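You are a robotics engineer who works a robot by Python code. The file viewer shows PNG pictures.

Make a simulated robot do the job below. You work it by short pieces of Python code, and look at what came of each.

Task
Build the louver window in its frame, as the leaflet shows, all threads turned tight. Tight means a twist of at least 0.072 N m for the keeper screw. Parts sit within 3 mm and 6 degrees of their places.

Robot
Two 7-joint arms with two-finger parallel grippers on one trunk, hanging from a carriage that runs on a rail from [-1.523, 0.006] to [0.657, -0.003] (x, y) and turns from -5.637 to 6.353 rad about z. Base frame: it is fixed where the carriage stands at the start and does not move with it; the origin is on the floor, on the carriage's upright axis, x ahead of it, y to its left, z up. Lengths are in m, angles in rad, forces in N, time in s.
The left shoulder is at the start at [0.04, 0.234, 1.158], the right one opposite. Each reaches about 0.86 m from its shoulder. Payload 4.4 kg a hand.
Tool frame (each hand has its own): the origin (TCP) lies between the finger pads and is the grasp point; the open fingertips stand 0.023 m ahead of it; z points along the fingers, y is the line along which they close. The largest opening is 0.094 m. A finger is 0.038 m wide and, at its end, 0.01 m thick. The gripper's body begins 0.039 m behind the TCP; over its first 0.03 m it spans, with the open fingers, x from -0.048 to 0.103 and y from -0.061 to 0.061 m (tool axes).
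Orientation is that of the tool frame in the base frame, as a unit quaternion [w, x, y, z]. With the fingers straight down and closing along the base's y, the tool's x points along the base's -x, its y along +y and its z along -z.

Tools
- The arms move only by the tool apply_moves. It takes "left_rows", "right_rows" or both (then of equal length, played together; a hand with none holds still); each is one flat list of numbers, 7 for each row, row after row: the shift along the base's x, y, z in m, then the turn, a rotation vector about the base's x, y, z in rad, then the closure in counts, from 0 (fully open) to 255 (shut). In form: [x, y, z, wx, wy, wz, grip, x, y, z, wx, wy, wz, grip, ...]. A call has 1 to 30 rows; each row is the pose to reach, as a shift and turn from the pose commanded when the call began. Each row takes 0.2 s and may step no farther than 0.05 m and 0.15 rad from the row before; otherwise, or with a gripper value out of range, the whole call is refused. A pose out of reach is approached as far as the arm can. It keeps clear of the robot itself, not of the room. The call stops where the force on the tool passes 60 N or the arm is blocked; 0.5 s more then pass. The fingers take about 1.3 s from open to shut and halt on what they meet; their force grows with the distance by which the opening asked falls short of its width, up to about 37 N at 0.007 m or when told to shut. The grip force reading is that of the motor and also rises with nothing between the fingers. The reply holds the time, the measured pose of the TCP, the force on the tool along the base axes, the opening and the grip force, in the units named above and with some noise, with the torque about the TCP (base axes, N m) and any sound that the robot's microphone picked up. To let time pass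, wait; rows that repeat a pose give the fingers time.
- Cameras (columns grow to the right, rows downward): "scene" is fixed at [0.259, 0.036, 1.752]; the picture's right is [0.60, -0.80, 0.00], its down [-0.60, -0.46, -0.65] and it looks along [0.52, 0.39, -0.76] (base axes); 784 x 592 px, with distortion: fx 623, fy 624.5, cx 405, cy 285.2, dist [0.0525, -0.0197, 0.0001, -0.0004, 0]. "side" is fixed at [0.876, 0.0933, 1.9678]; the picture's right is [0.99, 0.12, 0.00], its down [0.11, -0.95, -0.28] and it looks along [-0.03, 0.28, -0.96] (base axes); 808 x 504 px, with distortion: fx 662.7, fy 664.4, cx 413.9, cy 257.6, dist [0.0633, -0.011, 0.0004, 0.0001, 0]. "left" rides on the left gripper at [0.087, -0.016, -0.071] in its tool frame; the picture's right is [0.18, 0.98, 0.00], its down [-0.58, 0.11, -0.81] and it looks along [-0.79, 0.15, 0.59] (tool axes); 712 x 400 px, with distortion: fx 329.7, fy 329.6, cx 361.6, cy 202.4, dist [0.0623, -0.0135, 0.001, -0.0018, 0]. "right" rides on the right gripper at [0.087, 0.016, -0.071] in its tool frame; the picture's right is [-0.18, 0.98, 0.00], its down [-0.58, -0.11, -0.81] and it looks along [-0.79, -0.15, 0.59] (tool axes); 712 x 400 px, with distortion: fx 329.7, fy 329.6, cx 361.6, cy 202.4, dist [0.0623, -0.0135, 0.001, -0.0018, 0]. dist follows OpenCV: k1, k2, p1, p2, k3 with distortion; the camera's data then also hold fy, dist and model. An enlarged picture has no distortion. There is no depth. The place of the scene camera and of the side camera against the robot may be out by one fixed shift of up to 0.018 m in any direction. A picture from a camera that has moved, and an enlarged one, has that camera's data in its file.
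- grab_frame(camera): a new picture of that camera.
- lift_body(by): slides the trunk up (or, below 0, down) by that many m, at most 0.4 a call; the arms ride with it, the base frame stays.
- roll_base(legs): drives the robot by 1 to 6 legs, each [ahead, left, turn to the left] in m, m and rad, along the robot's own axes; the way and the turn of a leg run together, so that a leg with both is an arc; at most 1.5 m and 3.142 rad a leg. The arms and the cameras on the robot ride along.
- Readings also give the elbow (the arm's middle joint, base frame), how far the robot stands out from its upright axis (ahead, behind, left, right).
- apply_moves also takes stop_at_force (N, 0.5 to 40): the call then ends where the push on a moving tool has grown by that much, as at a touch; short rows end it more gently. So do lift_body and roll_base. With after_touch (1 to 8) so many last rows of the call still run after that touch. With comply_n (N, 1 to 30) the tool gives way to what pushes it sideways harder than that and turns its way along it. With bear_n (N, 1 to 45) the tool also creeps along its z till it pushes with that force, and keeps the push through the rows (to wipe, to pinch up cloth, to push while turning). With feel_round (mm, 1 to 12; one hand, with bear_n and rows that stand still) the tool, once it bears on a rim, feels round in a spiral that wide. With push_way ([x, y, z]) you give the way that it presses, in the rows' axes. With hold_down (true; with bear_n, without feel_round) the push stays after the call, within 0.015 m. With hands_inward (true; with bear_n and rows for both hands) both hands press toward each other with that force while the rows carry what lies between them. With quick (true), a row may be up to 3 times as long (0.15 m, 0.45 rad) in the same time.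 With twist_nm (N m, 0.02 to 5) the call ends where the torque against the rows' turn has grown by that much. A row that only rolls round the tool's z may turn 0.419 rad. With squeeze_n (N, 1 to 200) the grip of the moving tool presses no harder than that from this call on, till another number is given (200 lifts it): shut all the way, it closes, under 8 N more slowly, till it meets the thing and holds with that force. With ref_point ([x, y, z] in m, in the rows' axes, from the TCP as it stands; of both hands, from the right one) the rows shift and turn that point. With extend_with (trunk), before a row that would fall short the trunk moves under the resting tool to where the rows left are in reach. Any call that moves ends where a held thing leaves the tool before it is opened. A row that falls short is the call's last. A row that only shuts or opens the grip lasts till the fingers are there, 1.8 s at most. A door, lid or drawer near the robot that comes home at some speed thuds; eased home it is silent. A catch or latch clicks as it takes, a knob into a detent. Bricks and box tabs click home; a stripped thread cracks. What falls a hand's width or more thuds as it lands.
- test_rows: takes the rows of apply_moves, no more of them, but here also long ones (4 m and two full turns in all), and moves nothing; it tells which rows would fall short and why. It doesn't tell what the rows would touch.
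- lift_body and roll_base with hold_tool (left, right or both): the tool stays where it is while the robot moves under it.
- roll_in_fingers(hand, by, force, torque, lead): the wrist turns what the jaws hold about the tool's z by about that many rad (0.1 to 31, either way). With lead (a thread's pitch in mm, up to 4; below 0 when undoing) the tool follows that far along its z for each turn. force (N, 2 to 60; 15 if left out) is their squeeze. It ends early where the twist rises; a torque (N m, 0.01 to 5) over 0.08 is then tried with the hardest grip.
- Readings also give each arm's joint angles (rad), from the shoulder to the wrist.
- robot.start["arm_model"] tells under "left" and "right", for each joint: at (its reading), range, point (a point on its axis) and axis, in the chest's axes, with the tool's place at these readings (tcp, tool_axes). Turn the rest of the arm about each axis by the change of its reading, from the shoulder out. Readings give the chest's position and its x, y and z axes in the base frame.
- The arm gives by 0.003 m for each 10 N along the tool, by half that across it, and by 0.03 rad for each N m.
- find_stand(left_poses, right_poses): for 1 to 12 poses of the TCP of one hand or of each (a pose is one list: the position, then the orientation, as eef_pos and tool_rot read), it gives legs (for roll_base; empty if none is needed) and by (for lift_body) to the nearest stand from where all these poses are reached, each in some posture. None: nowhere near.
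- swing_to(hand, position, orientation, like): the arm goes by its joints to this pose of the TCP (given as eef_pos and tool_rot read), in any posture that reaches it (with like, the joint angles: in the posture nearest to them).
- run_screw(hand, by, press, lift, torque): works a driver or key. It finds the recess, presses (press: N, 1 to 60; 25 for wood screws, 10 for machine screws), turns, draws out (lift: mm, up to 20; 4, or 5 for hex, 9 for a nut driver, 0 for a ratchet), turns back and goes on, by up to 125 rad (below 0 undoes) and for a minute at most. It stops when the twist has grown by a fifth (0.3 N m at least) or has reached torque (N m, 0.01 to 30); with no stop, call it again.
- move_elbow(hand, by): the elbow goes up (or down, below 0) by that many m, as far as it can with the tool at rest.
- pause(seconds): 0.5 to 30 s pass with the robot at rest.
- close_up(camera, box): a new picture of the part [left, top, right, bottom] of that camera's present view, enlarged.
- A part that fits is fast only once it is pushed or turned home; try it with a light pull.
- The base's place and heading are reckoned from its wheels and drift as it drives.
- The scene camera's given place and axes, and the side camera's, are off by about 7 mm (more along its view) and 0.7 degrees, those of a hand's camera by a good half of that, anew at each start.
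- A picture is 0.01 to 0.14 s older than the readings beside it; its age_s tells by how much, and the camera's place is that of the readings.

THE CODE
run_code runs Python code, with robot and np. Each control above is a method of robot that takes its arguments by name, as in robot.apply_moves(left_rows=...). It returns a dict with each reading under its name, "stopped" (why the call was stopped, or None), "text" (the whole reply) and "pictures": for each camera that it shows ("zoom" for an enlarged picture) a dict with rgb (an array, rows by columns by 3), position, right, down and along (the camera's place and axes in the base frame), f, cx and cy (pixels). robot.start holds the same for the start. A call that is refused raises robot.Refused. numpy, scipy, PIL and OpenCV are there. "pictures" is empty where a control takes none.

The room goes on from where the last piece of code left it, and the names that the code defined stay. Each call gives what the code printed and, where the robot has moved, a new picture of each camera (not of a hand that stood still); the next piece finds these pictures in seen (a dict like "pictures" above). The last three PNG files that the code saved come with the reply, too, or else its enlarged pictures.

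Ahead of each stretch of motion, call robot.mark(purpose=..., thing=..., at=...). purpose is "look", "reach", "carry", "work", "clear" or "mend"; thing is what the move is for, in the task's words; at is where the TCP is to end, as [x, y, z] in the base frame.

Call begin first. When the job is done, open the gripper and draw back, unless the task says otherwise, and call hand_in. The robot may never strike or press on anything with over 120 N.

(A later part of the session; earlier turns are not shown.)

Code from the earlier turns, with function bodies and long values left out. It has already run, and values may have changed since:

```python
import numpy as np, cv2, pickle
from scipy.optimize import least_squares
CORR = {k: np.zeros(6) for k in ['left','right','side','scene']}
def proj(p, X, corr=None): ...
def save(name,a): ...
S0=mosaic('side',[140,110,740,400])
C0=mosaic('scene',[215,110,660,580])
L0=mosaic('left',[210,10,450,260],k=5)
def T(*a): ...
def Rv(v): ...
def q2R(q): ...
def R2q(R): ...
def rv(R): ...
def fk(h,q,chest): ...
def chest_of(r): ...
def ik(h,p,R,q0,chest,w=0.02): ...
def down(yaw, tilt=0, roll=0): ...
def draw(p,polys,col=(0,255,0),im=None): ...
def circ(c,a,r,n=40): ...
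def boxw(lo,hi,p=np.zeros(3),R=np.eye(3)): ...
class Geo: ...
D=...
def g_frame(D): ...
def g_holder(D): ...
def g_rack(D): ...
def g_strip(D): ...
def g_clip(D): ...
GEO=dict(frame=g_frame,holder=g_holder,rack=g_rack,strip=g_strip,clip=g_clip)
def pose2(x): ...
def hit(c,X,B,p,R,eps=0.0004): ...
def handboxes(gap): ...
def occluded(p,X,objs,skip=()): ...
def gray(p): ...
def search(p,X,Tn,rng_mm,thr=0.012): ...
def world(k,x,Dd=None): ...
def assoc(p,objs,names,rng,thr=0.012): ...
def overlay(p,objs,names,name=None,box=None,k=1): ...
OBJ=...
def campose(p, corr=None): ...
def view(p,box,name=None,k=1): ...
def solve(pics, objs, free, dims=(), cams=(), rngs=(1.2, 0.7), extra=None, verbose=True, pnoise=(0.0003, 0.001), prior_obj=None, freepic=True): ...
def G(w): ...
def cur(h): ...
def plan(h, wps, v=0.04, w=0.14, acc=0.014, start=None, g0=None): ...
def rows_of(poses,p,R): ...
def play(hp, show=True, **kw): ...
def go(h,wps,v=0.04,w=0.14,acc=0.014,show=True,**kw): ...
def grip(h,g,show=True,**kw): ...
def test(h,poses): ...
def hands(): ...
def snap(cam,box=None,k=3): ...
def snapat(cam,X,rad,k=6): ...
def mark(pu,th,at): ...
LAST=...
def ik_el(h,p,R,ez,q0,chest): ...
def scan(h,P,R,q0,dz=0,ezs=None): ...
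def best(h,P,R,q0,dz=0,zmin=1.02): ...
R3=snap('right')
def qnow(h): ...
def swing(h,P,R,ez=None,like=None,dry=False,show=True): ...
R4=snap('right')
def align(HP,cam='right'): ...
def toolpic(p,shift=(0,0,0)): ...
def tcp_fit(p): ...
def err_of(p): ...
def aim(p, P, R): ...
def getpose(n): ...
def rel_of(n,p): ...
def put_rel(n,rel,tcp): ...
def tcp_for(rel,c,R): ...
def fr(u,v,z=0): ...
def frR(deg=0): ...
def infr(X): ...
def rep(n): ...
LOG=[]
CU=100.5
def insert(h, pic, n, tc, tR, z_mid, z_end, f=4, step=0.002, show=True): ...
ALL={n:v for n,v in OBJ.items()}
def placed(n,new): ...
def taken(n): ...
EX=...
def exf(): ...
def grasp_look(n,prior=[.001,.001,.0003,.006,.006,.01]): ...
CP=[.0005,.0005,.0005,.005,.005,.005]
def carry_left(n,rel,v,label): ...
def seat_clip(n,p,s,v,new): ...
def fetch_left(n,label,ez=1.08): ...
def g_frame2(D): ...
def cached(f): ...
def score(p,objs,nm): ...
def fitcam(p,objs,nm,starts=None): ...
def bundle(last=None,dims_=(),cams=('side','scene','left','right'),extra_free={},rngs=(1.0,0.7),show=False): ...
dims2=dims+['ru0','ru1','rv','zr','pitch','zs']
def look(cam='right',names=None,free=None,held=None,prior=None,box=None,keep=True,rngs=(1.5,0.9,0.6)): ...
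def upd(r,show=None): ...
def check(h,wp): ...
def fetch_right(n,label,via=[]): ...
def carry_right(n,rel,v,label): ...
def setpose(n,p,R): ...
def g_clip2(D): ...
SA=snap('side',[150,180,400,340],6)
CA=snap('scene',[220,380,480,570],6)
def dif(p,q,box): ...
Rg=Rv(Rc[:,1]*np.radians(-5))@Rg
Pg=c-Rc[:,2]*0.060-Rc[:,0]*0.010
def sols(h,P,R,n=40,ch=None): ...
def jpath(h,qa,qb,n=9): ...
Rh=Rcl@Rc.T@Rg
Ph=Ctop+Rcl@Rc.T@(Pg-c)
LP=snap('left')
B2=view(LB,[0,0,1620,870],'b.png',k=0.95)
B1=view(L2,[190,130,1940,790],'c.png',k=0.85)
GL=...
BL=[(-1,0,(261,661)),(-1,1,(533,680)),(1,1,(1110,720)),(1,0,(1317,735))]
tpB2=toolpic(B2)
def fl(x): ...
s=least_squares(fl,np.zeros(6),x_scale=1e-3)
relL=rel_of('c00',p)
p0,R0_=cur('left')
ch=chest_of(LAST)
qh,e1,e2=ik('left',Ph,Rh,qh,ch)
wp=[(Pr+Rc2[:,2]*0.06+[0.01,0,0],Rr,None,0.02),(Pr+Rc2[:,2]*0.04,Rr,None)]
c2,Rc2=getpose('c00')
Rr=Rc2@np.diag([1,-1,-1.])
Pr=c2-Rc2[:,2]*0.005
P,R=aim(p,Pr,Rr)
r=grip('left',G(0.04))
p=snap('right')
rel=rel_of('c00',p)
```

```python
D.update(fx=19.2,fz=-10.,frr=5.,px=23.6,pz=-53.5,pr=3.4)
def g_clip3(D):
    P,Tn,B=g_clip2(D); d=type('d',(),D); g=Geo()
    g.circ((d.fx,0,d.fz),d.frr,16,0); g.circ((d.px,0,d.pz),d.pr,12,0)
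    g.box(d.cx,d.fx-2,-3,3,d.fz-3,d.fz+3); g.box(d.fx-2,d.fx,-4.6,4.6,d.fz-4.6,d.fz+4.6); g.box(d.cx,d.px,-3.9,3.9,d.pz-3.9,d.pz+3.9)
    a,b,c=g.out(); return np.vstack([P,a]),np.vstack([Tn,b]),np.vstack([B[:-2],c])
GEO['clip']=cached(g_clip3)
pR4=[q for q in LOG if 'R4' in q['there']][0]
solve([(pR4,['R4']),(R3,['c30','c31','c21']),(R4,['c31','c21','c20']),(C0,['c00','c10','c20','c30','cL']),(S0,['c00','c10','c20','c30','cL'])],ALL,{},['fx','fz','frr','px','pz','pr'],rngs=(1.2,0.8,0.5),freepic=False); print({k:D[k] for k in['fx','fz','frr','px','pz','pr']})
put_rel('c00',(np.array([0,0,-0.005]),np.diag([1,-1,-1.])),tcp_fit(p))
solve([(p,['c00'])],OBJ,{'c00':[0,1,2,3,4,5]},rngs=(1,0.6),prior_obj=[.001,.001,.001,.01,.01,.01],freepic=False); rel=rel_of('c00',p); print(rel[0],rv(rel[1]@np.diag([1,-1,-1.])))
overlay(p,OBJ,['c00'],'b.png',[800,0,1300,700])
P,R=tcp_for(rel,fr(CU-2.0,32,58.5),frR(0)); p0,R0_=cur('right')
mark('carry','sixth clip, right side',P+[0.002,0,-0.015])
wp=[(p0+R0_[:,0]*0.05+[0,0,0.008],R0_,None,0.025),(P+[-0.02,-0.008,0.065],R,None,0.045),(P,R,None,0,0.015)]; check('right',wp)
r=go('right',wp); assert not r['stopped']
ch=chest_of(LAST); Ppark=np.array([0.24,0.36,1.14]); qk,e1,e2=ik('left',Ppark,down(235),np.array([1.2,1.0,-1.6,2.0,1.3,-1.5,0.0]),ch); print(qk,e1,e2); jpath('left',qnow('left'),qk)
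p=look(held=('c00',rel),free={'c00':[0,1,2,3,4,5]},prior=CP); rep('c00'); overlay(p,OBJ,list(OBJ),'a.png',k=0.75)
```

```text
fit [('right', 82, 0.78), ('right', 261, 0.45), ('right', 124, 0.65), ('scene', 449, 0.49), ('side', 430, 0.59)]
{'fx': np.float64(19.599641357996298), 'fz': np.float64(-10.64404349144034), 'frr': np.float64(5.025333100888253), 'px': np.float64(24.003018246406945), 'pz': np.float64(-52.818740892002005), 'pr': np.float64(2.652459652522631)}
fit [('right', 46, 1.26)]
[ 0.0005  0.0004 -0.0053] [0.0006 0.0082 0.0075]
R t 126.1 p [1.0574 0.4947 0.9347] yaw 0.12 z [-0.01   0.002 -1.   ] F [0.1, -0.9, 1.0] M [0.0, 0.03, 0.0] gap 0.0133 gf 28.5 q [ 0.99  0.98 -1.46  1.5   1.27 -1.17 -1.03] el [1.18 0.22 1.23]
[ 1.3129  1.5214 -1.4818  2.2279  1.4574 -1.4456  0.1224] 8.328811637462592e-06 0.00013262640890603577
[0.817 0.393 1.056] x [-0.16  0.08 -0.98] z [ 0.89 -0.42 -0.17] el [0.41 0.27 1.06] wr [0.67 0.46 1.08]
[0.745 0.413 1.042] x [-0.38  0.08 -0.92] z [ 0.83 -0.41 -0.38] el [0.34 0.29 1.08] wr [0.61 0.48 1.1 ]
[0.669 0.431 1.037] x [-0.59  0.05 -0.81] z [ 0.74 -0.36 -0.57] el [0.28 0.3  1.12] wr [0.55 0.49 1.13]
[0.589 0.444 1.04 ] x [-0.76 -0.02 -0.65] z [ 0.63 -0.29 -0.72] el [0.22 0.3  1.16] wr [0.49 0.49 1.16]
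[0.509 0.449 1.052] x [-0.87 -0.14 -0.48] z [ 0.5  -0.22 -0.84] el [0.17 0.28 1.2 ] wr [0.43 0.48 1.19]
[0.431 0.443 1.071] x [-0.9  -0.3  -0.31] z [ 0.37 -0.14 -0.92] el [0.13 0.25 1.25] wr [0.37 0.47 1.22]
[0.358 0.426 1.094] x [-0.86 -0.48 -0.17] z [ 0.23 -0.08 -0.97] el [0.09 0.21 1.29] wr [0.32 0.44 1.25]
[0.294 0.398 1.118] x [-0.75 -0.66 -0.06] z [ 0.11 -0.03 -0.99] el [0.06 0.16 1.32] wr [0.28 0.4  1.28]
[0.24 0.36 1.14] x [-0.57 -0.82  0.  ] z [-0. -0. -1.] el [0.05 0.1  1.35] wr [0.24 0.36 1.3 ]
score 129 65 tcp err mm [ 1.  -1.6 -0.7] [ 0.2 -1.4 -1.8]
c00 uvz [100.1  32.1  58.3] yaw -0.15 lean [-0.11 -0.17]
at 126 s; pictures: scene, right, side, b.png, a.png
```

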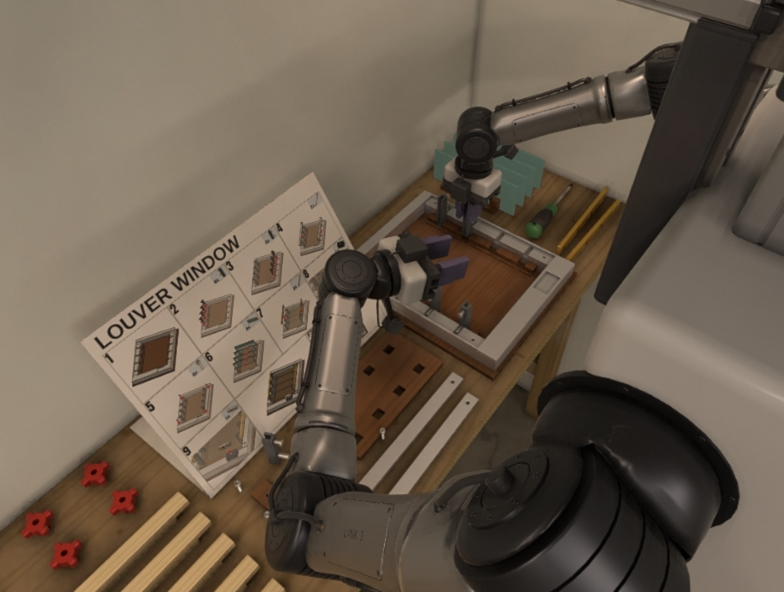

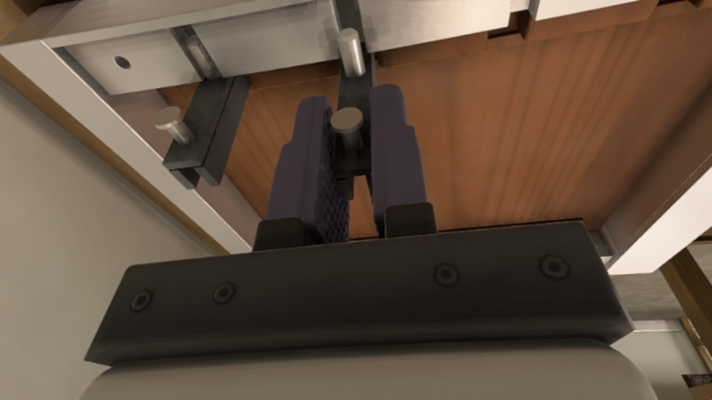

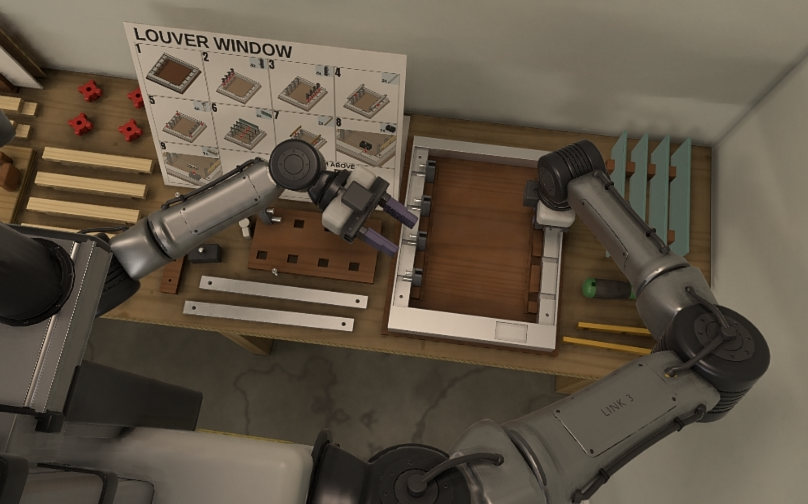

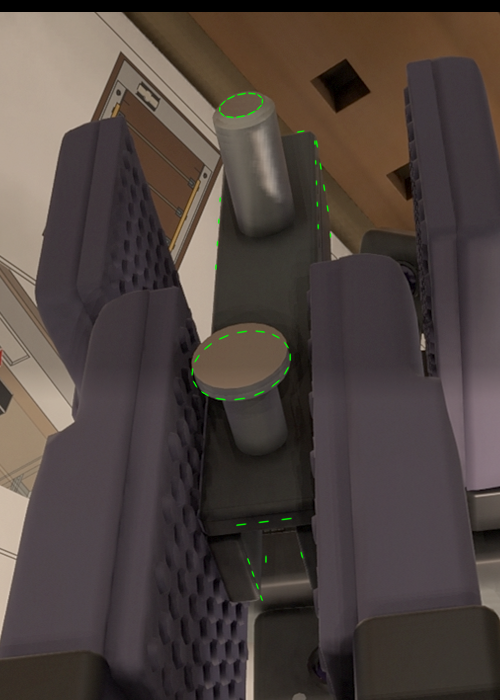

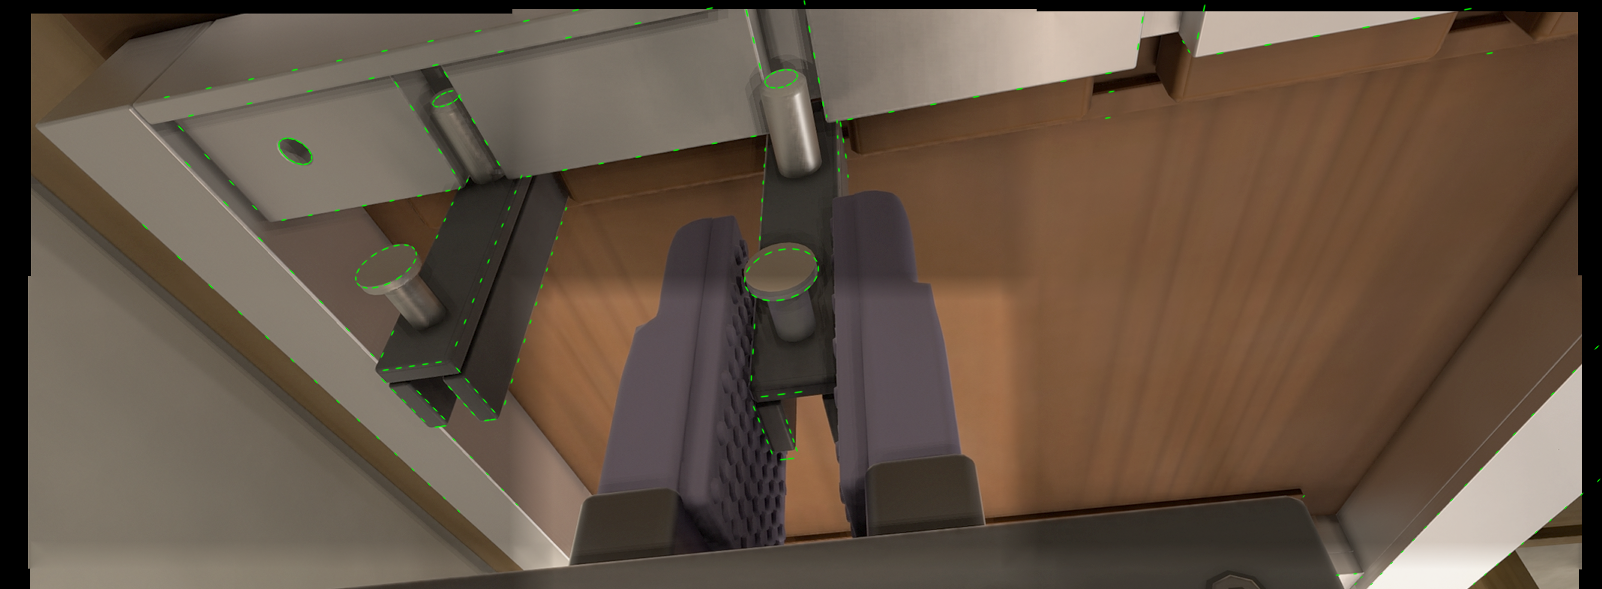

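```python
def fitobj(pl,n,prior,ix=(0,1,2,3,4,5),d=1.2,rngs=(1.0,0.7,0.5),starts=None):
    x0=OBJ[n][1].copy(); res=[]
    for s in starts or [(0,0,0),(1,0,0),(-1,0,0),(0,1,0),(0,-1,0),(0,0,1),(0,0,-1)]:
        OBJ[n][1][:]=x0; OBJ[n][1][:3]+=np.array(s)*d*1e-3
        for q in pl: q['there']=set(q.get('there',OBJ))|{n}
        solve([(q,[n]) for q in pl],OBJ,{n:list(ix)},rngs=rngs,prior_obj=prior,freepic=False,verbose=False)
        sc=sum(score(q,{k:v for k,v in OBJ.items() if k in q['there']},[n]) for q in pl)*2-0.25*np.sum(((OBJ[n][1]-x0)/np.array(prior))**2)
        res.append((sc,OBJ[n][1].copy()))
    res.sort(key=lambda a:-a[0]); OBJ[n][1][:]=res[0][1]; return [round(a[0],1) for a in res]
print(fitobj([p],'c00',[.001,.0005,.001,.004,.01,.004])); p['there'].discard('c00'); rep('c00'); rel=rel_of('c00',p); print(rel[0],rv(rel[1]@np.diag([1,-1,-1.])))
overlay(p,OBJ,list(OBJ),'a.png',[800,0,1300,700],k=1.3)
mark('clear','left hand parks',Ppark)
r=swing('left',Ppark,down(235),like=qk)
```

```text
[np.float64(31.9), np.float64(27.7), np.float64(24.5), np.float64(22.8), np.float64(13.1), np.float64(12.7), np.float64(12.2)]
c00 uvz [99.7 32.4 56.4] yaw -0.06 lean [ 0.36 -0.16]
[ 0.0001  0.0002 -0.0035] [0.0005 0.0023 0.0069]
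L t 129.7 p [0.2394 0.3613 1.1404] yaw -124.82 z [ 0.  0. -1.] F [0.4, 0.5, 0.3] M [0.01, 0.01, 0.01] gap 0.0404 gf 0.1 q [ 1.25  1.52 -1.42  2.22  1.46 -1.44  0.12] el [0.05 0.1  1.35]
at 130 s; pictures: scene, left, side, a.png
```

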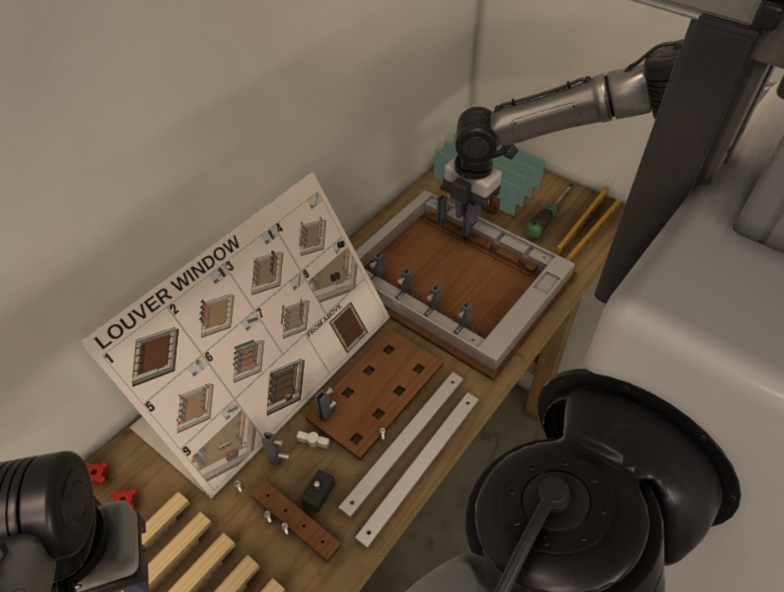

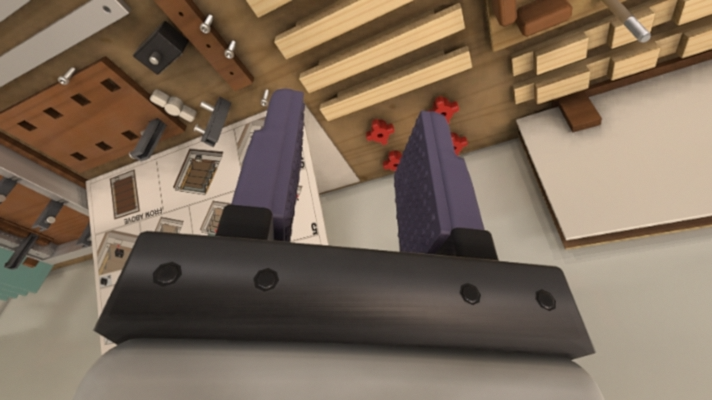

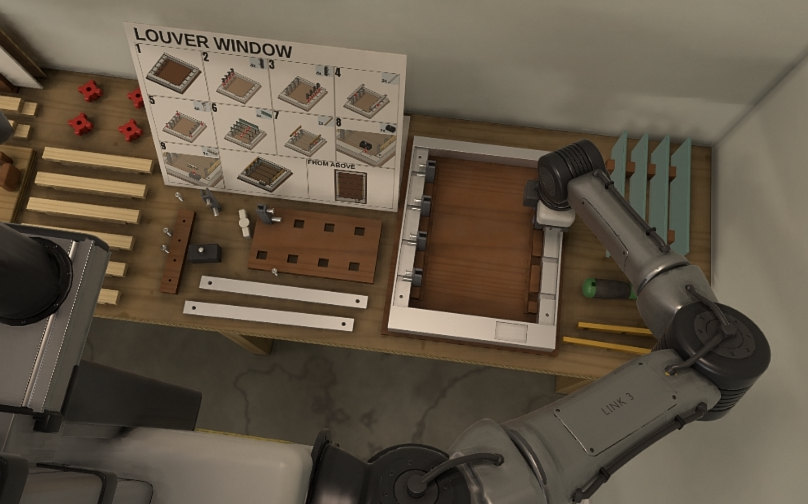

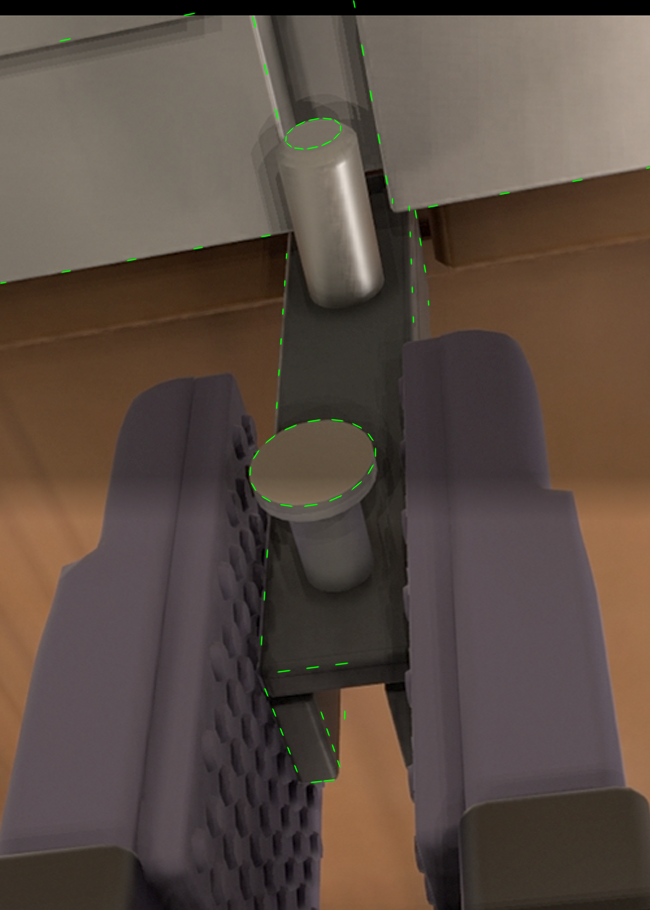

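```python
def look(cam='right',names=None,free=None,held=None,prior=None,box=None,keep=True,d=1.0):
    p=snap(cam,box); p['there']=set(OBJ)
    if held: put_rel(held[0],held[1],cur(cam))
    nm=[n for n in (names or OBJ) if not(held and n==held[0]) and not(free and n in free)]
    sc=fitcam(p,OBJ,nm); s2=[]
    if held: put_rel(held[0],held[1],tcp_fit(p))
    for n in (free or {}): s2=fitobj([p],n,prior,free[n],d=d)
    if held: p['there'].discard(held[0])
    p['names']=[n for n in (names or OBJ) if n in p['there']]
    if keep: LOG.append(p)
    print('score',sc[0],sc[-1],[float(x) for x in s2[:3]],'tcp err mm',(err_of(p)[0]*1e3).round(1),(rv(err_of(p)[1])*1e3).round(1)); return p
CP=[.0006,.0004,.0006,.004,.006,.004]
p=look(held=('c00',rel),free={'c00':[0,1,2,3,4,5]},prior=CP); rep('c00')
mark('carry','sixth clip, right side',cur('right')[0]+[0.001,0,-0.0135])
def seat_clip(n,p,s,v,new):
    z=infr(OBJ[n][1][:3])[2]
    r,rel=insert('right',p,n,fr(s*CU,v,43.0),frR(180 if s<0 else 0),(max(z-0.7,56.5)-43)*1e-3,-0.003)
    p=look(held=(n,rel),free={n:[0,1,2,3,4,5]},prior=CP); rep(n)
    ok=infr(OBJ[n][1][:3])[2]<44.6
    if ok:
        placed(n,new); mark('clear','clip '+new,cur('right')[0]+[0,0,0.04]); grip('right',G(0.030),show=False)
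        p=look(free={new:[0,1,2,3,4,5]},prior=[.001,.001,.001,.02,.02,.02]); rep(new)
    overlay(p,OBJ,list(OBJ),'a.png',[400,0,1700,780],k=0.8); return ok
print(seat_clip('c00',p,1,32,'R3'))
```

```text
score 127 60 [32.6, 31.8, 29.7] tcp err mm [ 0.9 -1.6 -0.8] [ 0.9 -1.3 -2.1]
c00 uvz [99.6 32.7 56.2] yaw 0.03 lean [ 0.42 -0.21]
R t 131.9 p [1.0579 0.4926 0.9243] yaw 0.23 z [-0.006 -0.004 -1.   ] F [-1.0, -0.2, 1.0] M [-0.02, -0.03, 0.01] gap 0.0133 gf 29.1 q [ 0.98  0.97 -1.48  1.47  1.27 -1.15 -1.04] el [1.18 0.23 1.23]
  stopped: stopped in row 8 (right hand): the force on the tool changed by as much as was asked {}
score 124 81 [24.7, 24.7, 24.5] tcp err mm [1.  0.1 0. ] [-0.  -2.4 -3.9]
c00 uvz [100.3  32.1  46.9] yaw 0.07 lean [0.23 0.19]
False
at 132 s; pictures: scene, right, side, a.png
```

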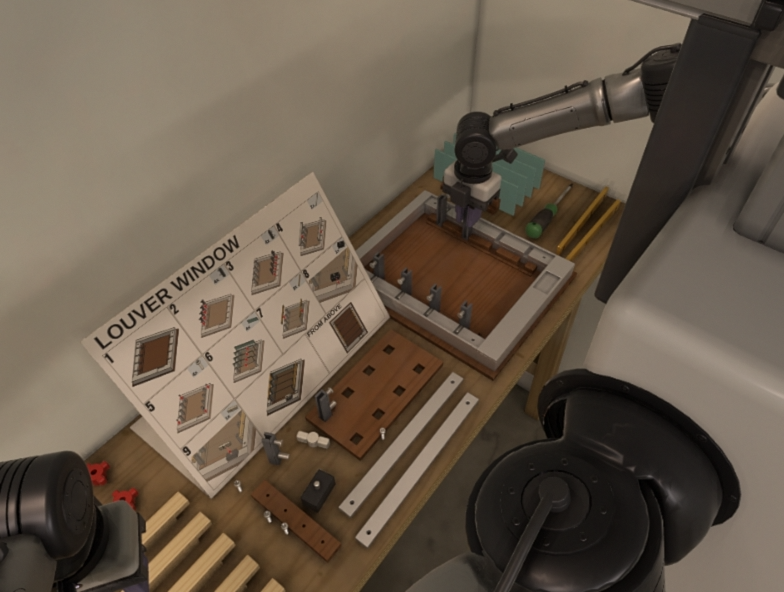

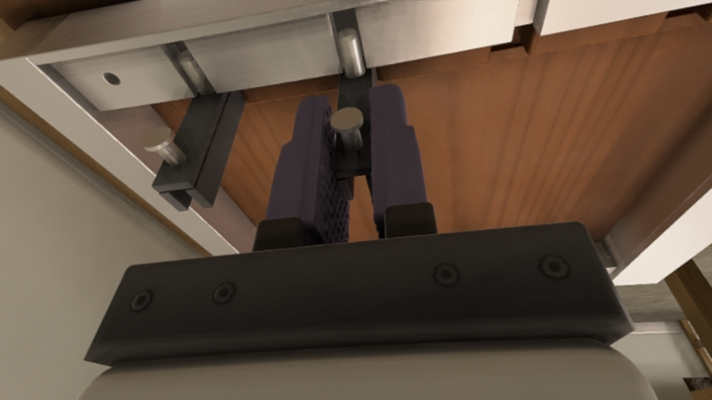

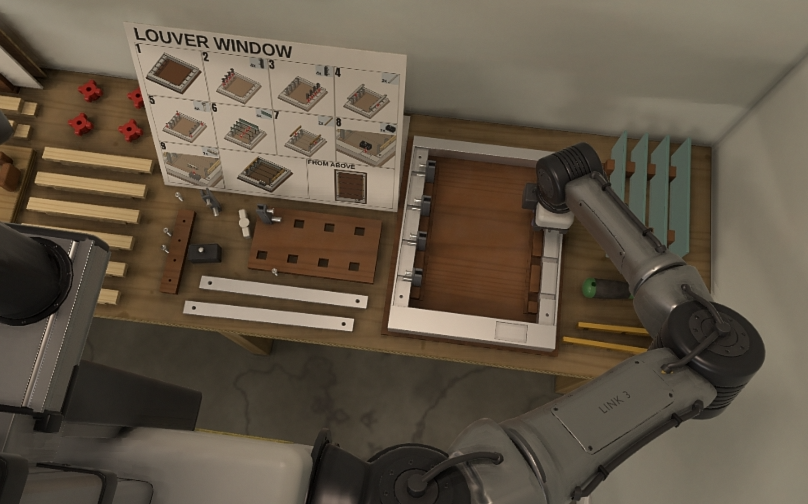

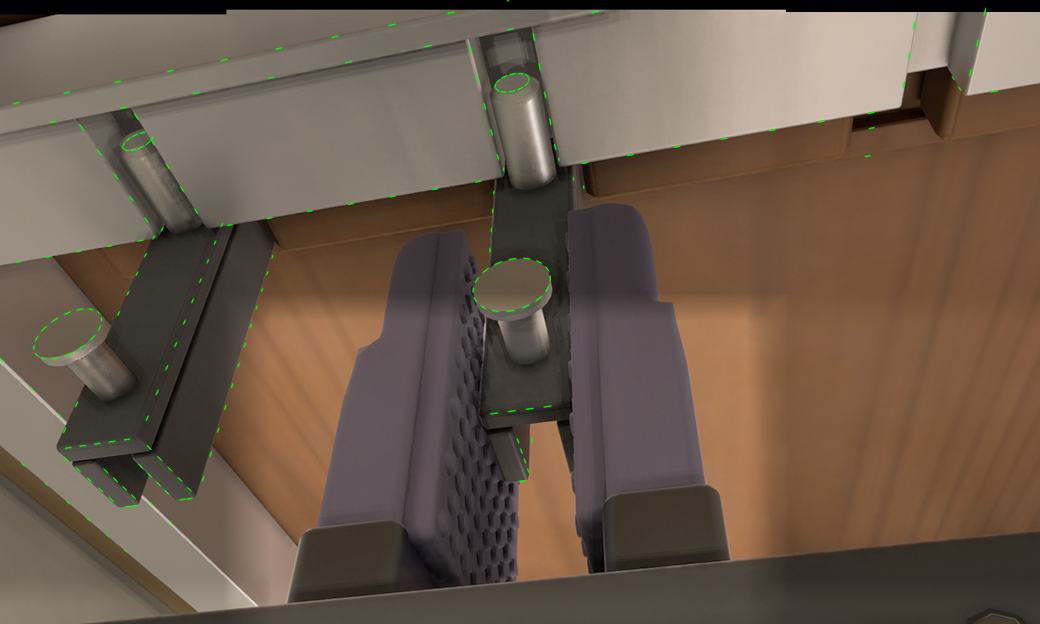

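```python
CU=100.9
def finish_clip(n,rel,new):
    p=look(held=(n,rel),free={n:[0,1,2,3,4,5]},prior=CP); rep(n)
    ok=infr(OBJ[n][1][:3])[2]<44.6
    if ok:
        placed(n,new); mark('clear','clip '+new,cur('right')[0]+[0,0,0.04]); grip('right',G(0.030),show=False)
        p=look(free={new:[0,1,2,3,4,5]},prior=[.001,.001,.001,.02,.02,.02]); rep(new)
    overlay(p,OBJ,list(OBJ),'a.png',[400,0,1700,780],k=0.8); return ok
p=LOG[-1]
r,rel=insert('right',p,'c00',fr(101.1,32,43.0),frR(0),0.0043,-0.003,step=0.0015)
print(finish_clip('c00',rel,'R3'))
```

```text
R t 133.7 p [1.0589 0.4932 0.9205] yaw 0.23 z [-0.     0.002 -1.   ] F [0.4, 0.0, 0.0] M [-0.02, 0.0, 0.02] gap 0.0133 gf 28.4 q [ 0.98  0.96 -1.48  1.47  1.26 -1.14 -1.04] el [1.18 0.23 1.23]
  stopped: stopped in row 6 (right hand): the force on the tool changed by as much as was asked {}
score 118 86 [26.2, 25.4, 24.6] tcp err mm [ 1.  -0.5  0.3] [-0.8 -3.1 -3.8]
c00 uvz [101.2  32.1  43.3] yaw 0.09 lean [-0.14 -0.16]
score 120 60 [61.6, 61.5, 61.5] tcp err mm [ 1.  -0.5  0.3] [-0.7 -3.1 -3.9]
R3 uvz [101.  32.  43.] yaw 0.26 lean [-0.15 -0.28]
True
at 135 s; pictures: scene, right, side, a.png
```

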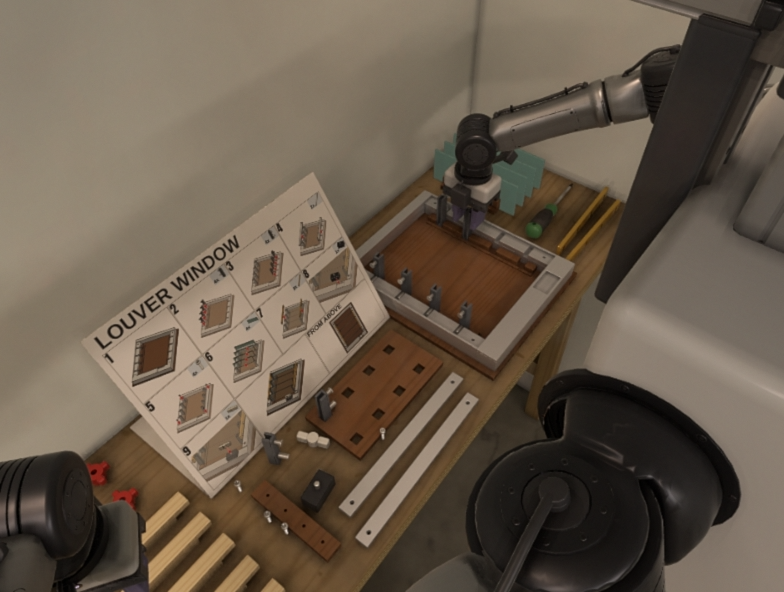

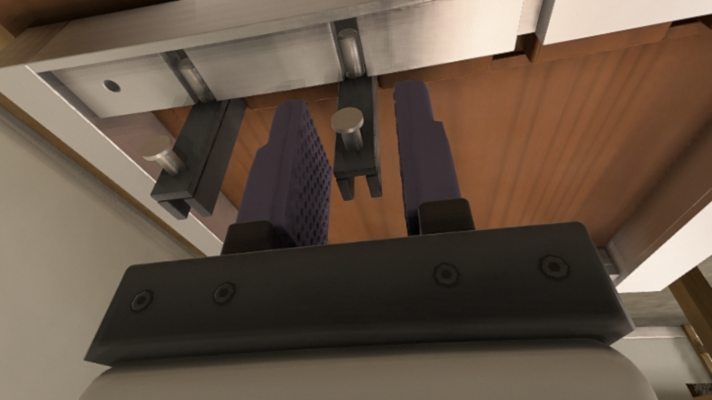

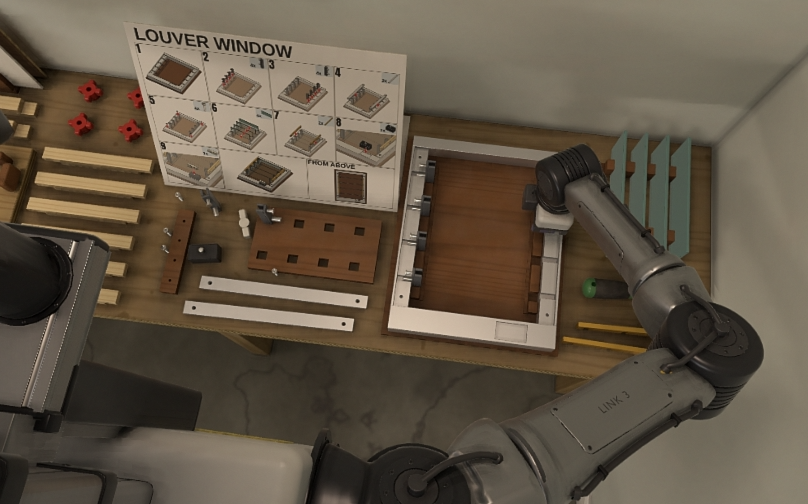

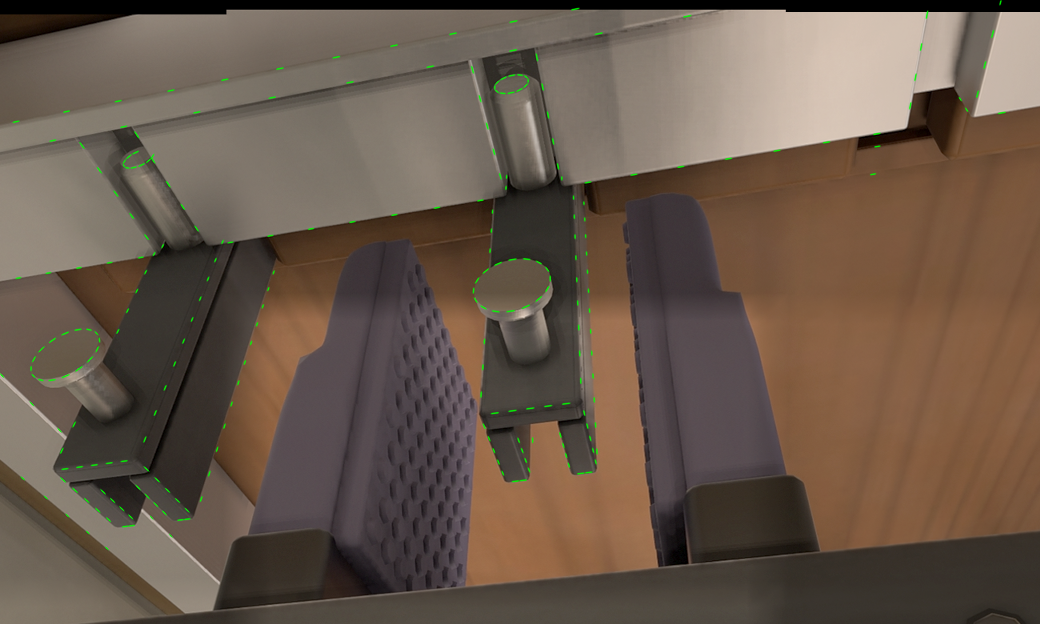

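```python
via=[((0.90,0.47,0.985),None,None,0.05)]
p,rel=fetch_right('c01','seventh clip',via)
p=carry_right('c01',rel,-32,'seventh clip, right side')
u=infr(OBJ['c01'][1][:3]); assert abs(u[0]-99)<3 and abs(u[1]+32)<3.5
print(seat_clip('c01',p,1,-32,'R2'))
```

```text
R t 138.9 p [0.5857 0.4469 0.9089] yaw -0.46 z [ 0.004 -0.    -1.   ] F [0.5, 0.6, 0.1] M [-0.02, -0.02, 0.01] gap 0.0296 gf 0.1 q [ 0.96  0.06 -1.58  1.34  0.98 -1.4  -0.25] el [0.89 0.34 1.14]
R t 140.1 p [0.5857 0.447  0.9089] yaw -0.46 z [ 0.004 -0.    -1.   ] F [-0.5, 0.5, -0.3] M [0.0, -0.01, 0.02] gap 0.0136 gf 27.8 q [ 0.96  0.06 -1.58  1.34  0.98 -1.4  -0.25] el [0.89 0.34 1.14]
  stopped: None {'right_mean force': [-0.17, 0.0, 0.09]}
score 36 32 [] tcp err mm [-0.3  0.8 -0. ] [ 0.6  2.  -1. ]
in hand [-0.0011 -0.0003 -0.0052] [0.0005 0.     0.011 ]
R t 144.4 p [1.0579 0.43   0.9346] yaw -0.46 z [ 0.004 -0.    -1.   ] F [-0.2, 0.6, -0.7] M [0.01, 0.03, -0.02] gap 0.0136 gf 28.4 q [ 0.93  1.11 -1.49  1.73  1.19 -1.14 -0.9 ] el [1.21 0.18 1.24]
score 154 97 [26.1, 25.9, 25.8] tcp err mm [-0.1 -1.2 -0.7] [ 0.3 -0.4 -0.3]
c01 uvz [ 98.  -31.6  57.5] yaw -0.15 lean [-0.2   0.04]
R t 147.3 p [1.0599 0.4284 0.9201] yaw -0.46 z [ 0.004 -0.    -1.   ] F [0.2, 0.3, 0.0] M [0.03, 0.02, 0.05] gap 0.0136 gf 28.7 q [ 0.91  1.1  -1.49  1.69  1.18 -1.11 -0.91] el [1.21 0.18 1.23]
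  stopped: stopped in row 11 (right hand): the force on the tool changed by as much as was asked {}
score 150 96 [23.3, 22.6, 22.6] tcp err mm [ 0.5 -0.2 -1.3] [ 0.1  0.5 -0.5]
c01 uvz [101.1 -32.2  42.9] yaw -0.20 lean [-0.14  0.03]
score 146 77 [57.4, 57.4, 57.4] tcp err mm [-0.1 -1.4  0.1] [ 0.9 -0.8 -0.1]
R2 uvz [100.9 -32.4  42.9] yaw 0.33 lean [-0.15 -0.21]
True
at 148 s; pictures: scene, right, side, a.png
```

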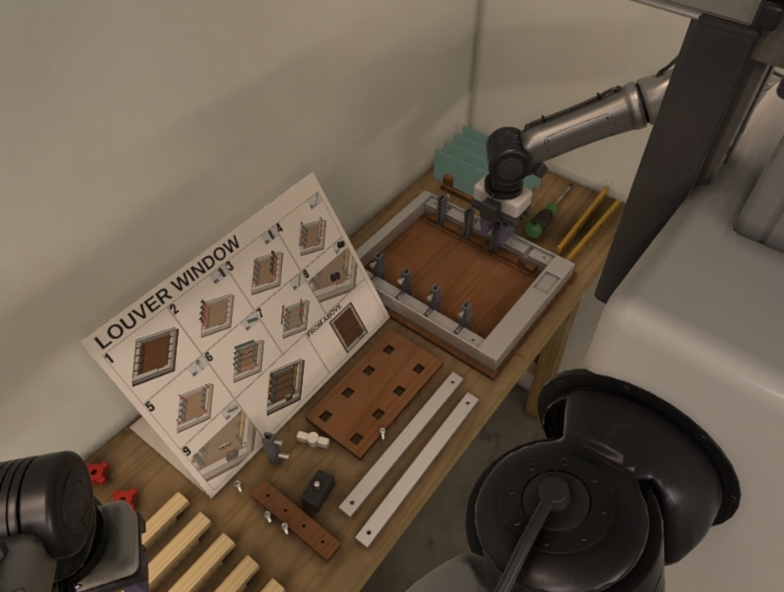

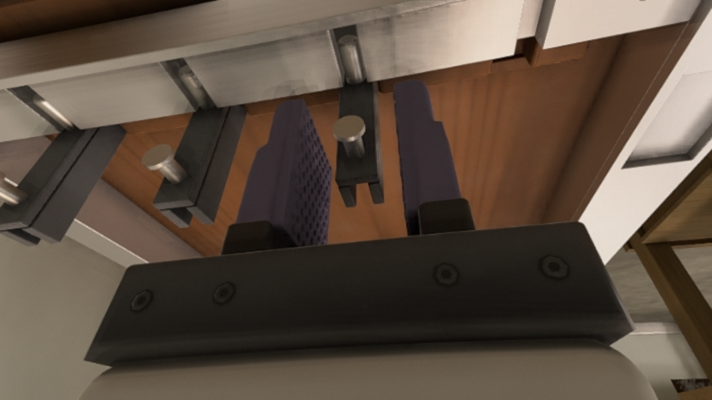

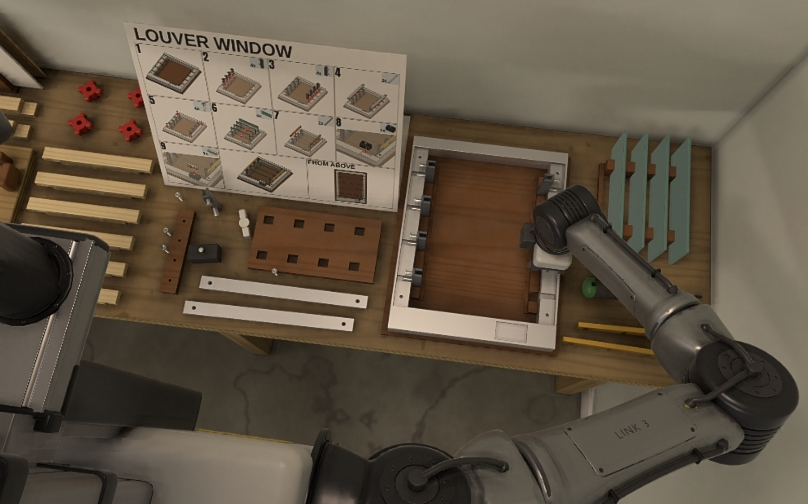

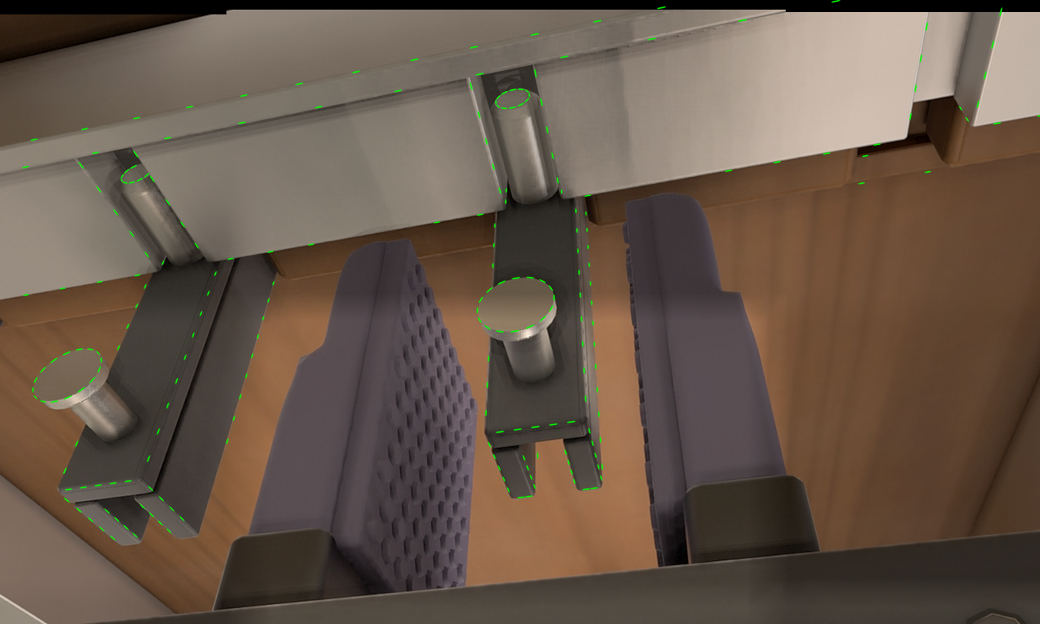

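```python
via=[((0.90,0.43,0.985),down(-15),None,0.05)]
p,rel=fetch_right('cL','eighth clip',via)
pcl=p
p=carry_right('cL',rel,-96,'eighth clip, right side')
u=infr(OBJ['cL'][1][:3]); assert abs(u[0]-99)<3 and abs(u[1]+96)<3.5
print(seat_clip('cL',p,1,-96,'R1'))
```

```text
R t 152.6 p [0.4855 0.4611 0.91  ] yaw -65.25 z [ 0.003  0.001 -1.   ] F [-0.4, -0.8, 0.5] M [-0.02, -0.01, -0.01] gap 0.0296 gf 0.0 q [ 0.88 -0.26 -1.41  0.93  0.84 -1.44  0.73] el [0.77 0.31 1.14]
R t 153.5 p [0.4857 0.4614 0.9097] yaw -65.25 z [ 0.003  0.001 -1.   ] F [-0.2, 0.5, -0.4] M [-0.01, -0.02, -0.01] gap 0.0139 gf 28.5 q [ 0.88 -0.26 -1.41  0.93  0.84 -1.44  0.73] el [0.77 0.31 1.14]
  stopped: None {'right_mean force': [-0.01, 0.08, 0.05]}
score 12 4 [] tcp err mm [ 0.4 -0.4 -0.1] [ 1.8 -1.  -1.2]
in hand [-0.0012 -0.0011 -0.0044] [ 0.0044  0.     -0.0021]
R t 158.1 p [1.0577 0.3647 0.9335] yaw -0.23 z [ 0.002  0.002 -1.   ] F [-0.3, 0.1, -0.4] M [0.03, -0.04, -0.01] gap 0.0138 gf 28.2 q [ 0.84  1.24 -1.48  1.92  1.1  -1.09 -0.8 ] el [1.23 0.14 1.26]
score 156 59 [28.1, 26.7, 25.1] tcp err mm [ 1.2 -0.8  0.2] [ 0.   0.6 -3.1]
cL uvz [ 99.2 -96.5  56.7] yaw -0.05 lean [-0.2  -0.08]
R t 160.8 p [1.0588 0.3635 0.9194] yaw -0.23 z [ 0.002  0.002 -1.   ] F [-0.1, 0.8, 0.4] M [-0.02, 0.01, 0.01] gap 0.0138 gf 28.1 q [ 0.82  1.22 -1.49  1.88  1.09 -1.07 -0.8 ] el [1.23 0.14 1.25]
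  stopped: stopped in row 10 (right hand): the force on the tool changed by as much as was asked {}
score 150 79 [22.3, 22.1, 22.1] tcp err mm [ 1.4  0.5 -0.1] [ 0.1  0.2 -3.4]
cL uvz [100.3 -96.2  42. ] yaw -0.08 lean [-0.26 -0.09]
score 148 74 [60.0, 59.3, 58.5] tcp err mm [ 1.3  0.5 -0.2] [ 0.   0.2 -3.3]
R1 uvz [100.9 -96.4  42.7] yaw 0.38 lean [-0.25 -0.14]
True
at 162 s; pictures: scene, right, side, a.png
```

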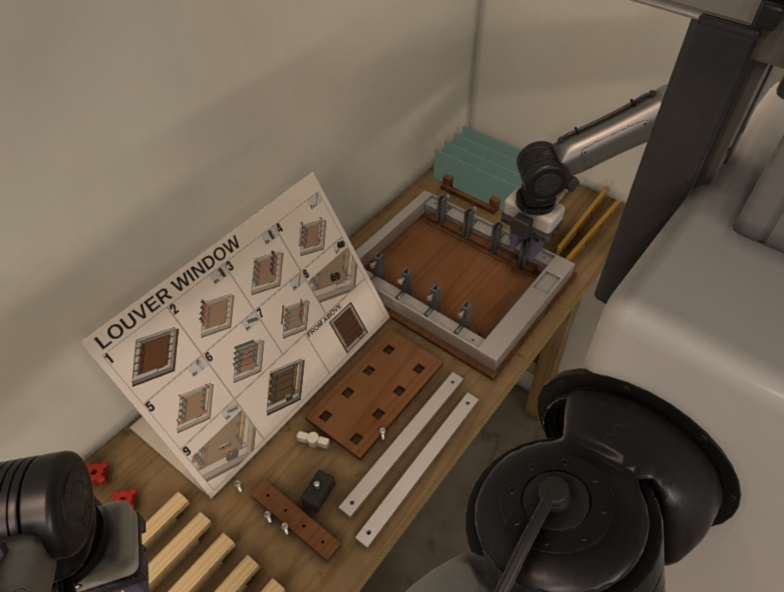

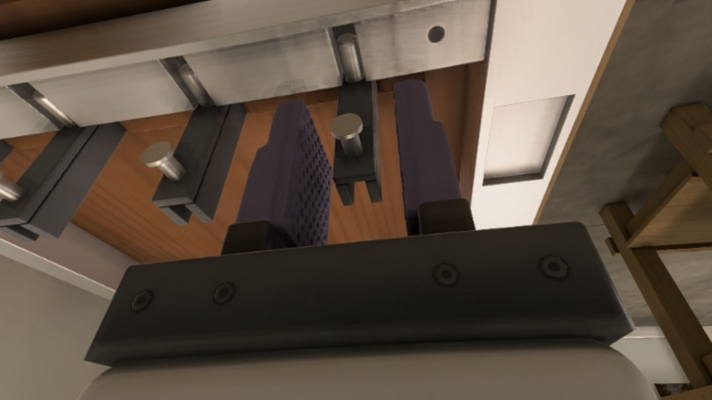

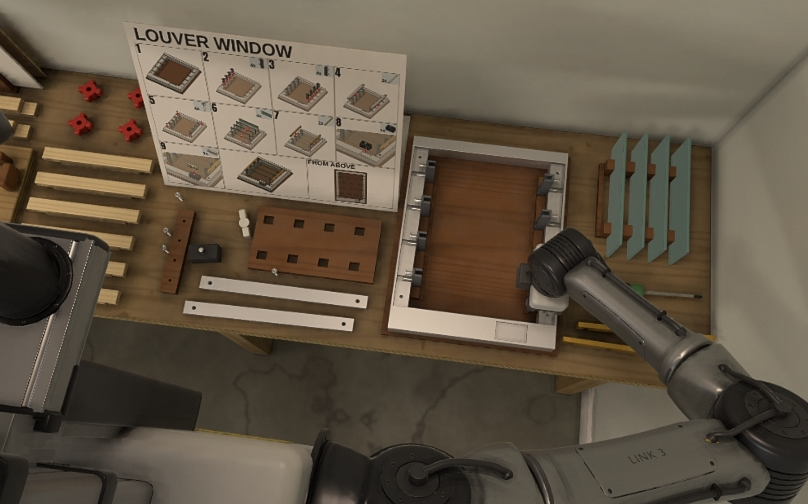

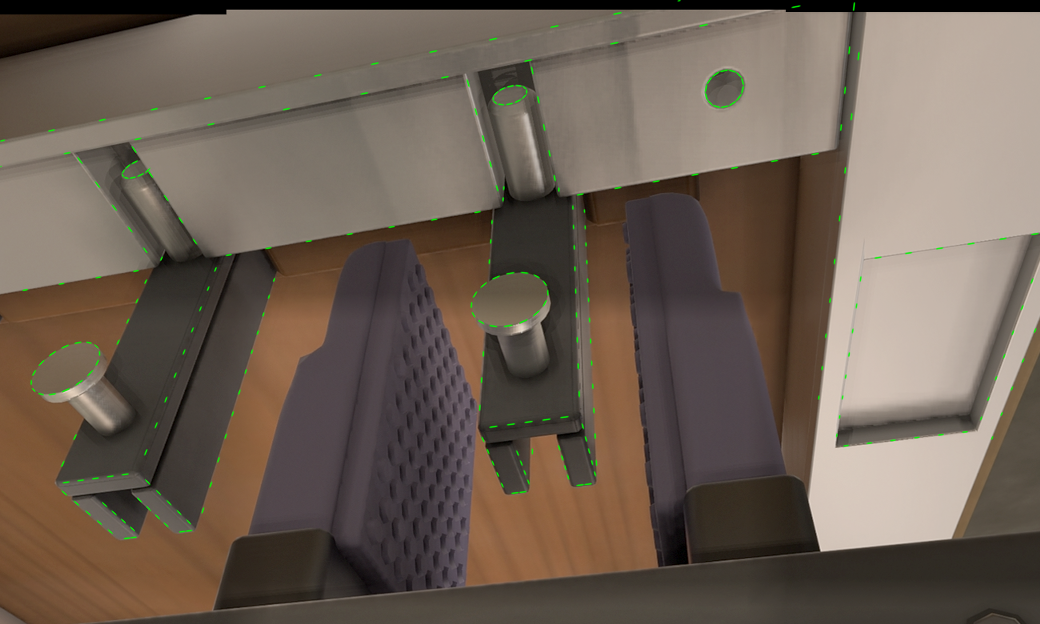

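```python
SEL=[q for i,q in enumerate(LOG) if i<5 or i%2==1 or i==len(LOG)-1]
bundle(SEL,dims_=dims2+['fx','fz'],cams=('side','scene','right'),rngs=(1.0,0.7)); print({k:round(float(D[k]),2) for k in dims2})
for n in OBJ:
    if n[0] in 'LR': rep(n)
for n in ['sA','sB','holder','rack','cL']: print(n,ALL[n][1])
def g_stripb(D):
    d=type('d',(),D); g=Geo(); g.rect(-d.sl,d.sl,-d.sb,d.sb,-d.st,30,5); g.box(-d.sl,d.sl,-d.sb,d.sb,-d.st,0); return g.out()
GEO['stripb']=g_stripb
for t in (6,7,8,9):
    D['st']=float(t); O2={n:['stripb',ALL[n][1].copy()] for n in('sA','sB')}
    q=[dict(x,there=set(O2)) for x in (C0,L0,LP,R4)]
    solve([(x,list(O2)) for x in q],O2,{},['st'],rngs=(0.8,0.6),freepic=False); print(t,D['st'])
c,R=getpose('sA'); q=view(LP,[230,0,720,300],None,2.5); save('a.png',draw(q,boxw([-.1447,-.011,-.008],[.1447,.011,0],c,R)))
q=view(L0,[80,240,480,520],None,3); save('b.png',draw(q,boxw([-.1447,-.011,-.008],[.1447,.011,0],c,R)))
```

```text
fit [('side', 1636, 0.46), ('scene', 1575, 0.42), ('left', 736, 0.49), ('right', 610, 0.59), ('right', 230, 0.56), ('right', 161, 0.36), ('right', 161, 0.35), ('right', 542, 0.52), ('right', 293, 0.51), ('right', 279, 0.47), ('right', 292, 0.54), ('right', 338, 0.37), ('right', 364, 0.42), ('right', 412, 0.52), ('right', 441, 0.51), ('right', 396, 0.54), ('right', 348, 0.53), ('right', 136, 0.44), ('right', 187, 0.44), ('right', 225, 0.32), ('right', 214, 0.39), ('right', 295, 0.42), ('right', 313, 0.47), ('right', 377, 0.5), ('right', 332, 0.54), ('right', 379, 0.54)]
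{'left': array([ 0.0013,  0.0015, -0.0039, -0.0027,  0.0021,  0.003 ]), 'right': array([ 0.0018,  0.003 ,  0.0006, -0.0004, -0.0057,  0.0051]), 'side': array([ 0.0044,  0.0031,  0.0028, -0.0051,  0.0043, -0.0041]), 'scene': array([-0.0012,  0.0043,  0.015 ,  0.0068, -0.0051, -0.0013])}
frame [ 0.9586  0.4612  0.881   0.      0.     -0.0051] [np.float64(0.26), np.float64(0.23), np.float64(0.52)]
{'uo': 138.0, 'ul': 134.29, 'uj': 109.38, 'uh': 122.57, 'vh': 128.15, 've': 145.64, 'vn': 183.94, 'vf': 166.16, 'sw': 4.75, 'zj': -4.94, 'pu0': 39.0, 'pu1': 90.97, 'pv0': -180.12, 'pv1': -150.37, 'rh': 2.71, 'hx': 109.93, 'hy': 57.42, 'kx': 14.01, 'ky': 75.05, 'kr': 2.25, 'sl': 144.78, 'sb': 11.0, 'sh': 128.08, 'sr': 3.23, 'cx': 7.62, 'cy': 6.87, 'cs': 2.95, 'cb': 3.81, 'ru0': 85.88, 'ru1': 91.75, 'rv': 124.89, 'zr': -28.42, 'pitch': 64.06, 'zs': -13.0}
L4 uvz [-100.6   95.7   43.2] yaw 179.63 lean [ 0.21 -0.4 ]
L3 uvz [-101.    31.4   43.1] yaw 179.32 lean [ 0.14 -0.32]
L2 uvz [-100.6  -32.2   43.1] yaw 179.20 lean [-0.09 -0.13]
L1 uvz [-101.   -95.5   42.1] yaw 179.87 lean [-2.42  0.42]
R4 uvz [100.9  96.5  43. ] yaw 0.02 lean [-0.03 -0.35]
R3 uvz [101.1  32.1  43. ] yaw 0.05 lean [-0.07 -0.4 ]
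R2 uvz [101.  -32.3  43.1] yaw 0.15 lean [-0.02 -0.39]
R1 uvz [101.1 -96.4  43.1] yaw 0.36 lean [-0.33 -0.17]
sA [ 0.6326  0.3237  0.8479  0.      0.     -0.005 ]
sB [0.6148 0.2796 0.8478 0.     0.     0.0113]
holder [ 0.6731  0.4152  0.8509  0.      0.     -0.0046]
rack [ 0.4378  0.3738  0.8513  0.      0.     -0.0047]
cL [ 0.4864  0.4624  0.914   0.      0.     -1.1368]
fit [('scene', 70, 1.2), ('left', 70, 2.07), ('left', 2, 1.21), ('right', 8, 1.31)]
6 7.2786319771051735
fit [('scene', 70, 0.35), ('left', 70, 2.05), ('left', 2, 0.17), ('right', 9, 1.06)]
7 7.943027118551243
fit [('scene', 70, 0.34), ('left', 70, 1.95), ('left', 2, 0.29), ('right', 9, 0.83)]
8 7.98724161810551
fit [('scene', 70, 0.33), ('left', 70, 1.94), ('left', 2, 0.32), ('right', 9, 0.8)]
9 8.006767398247401
at 162 s; pictures: a.png, b.png
```

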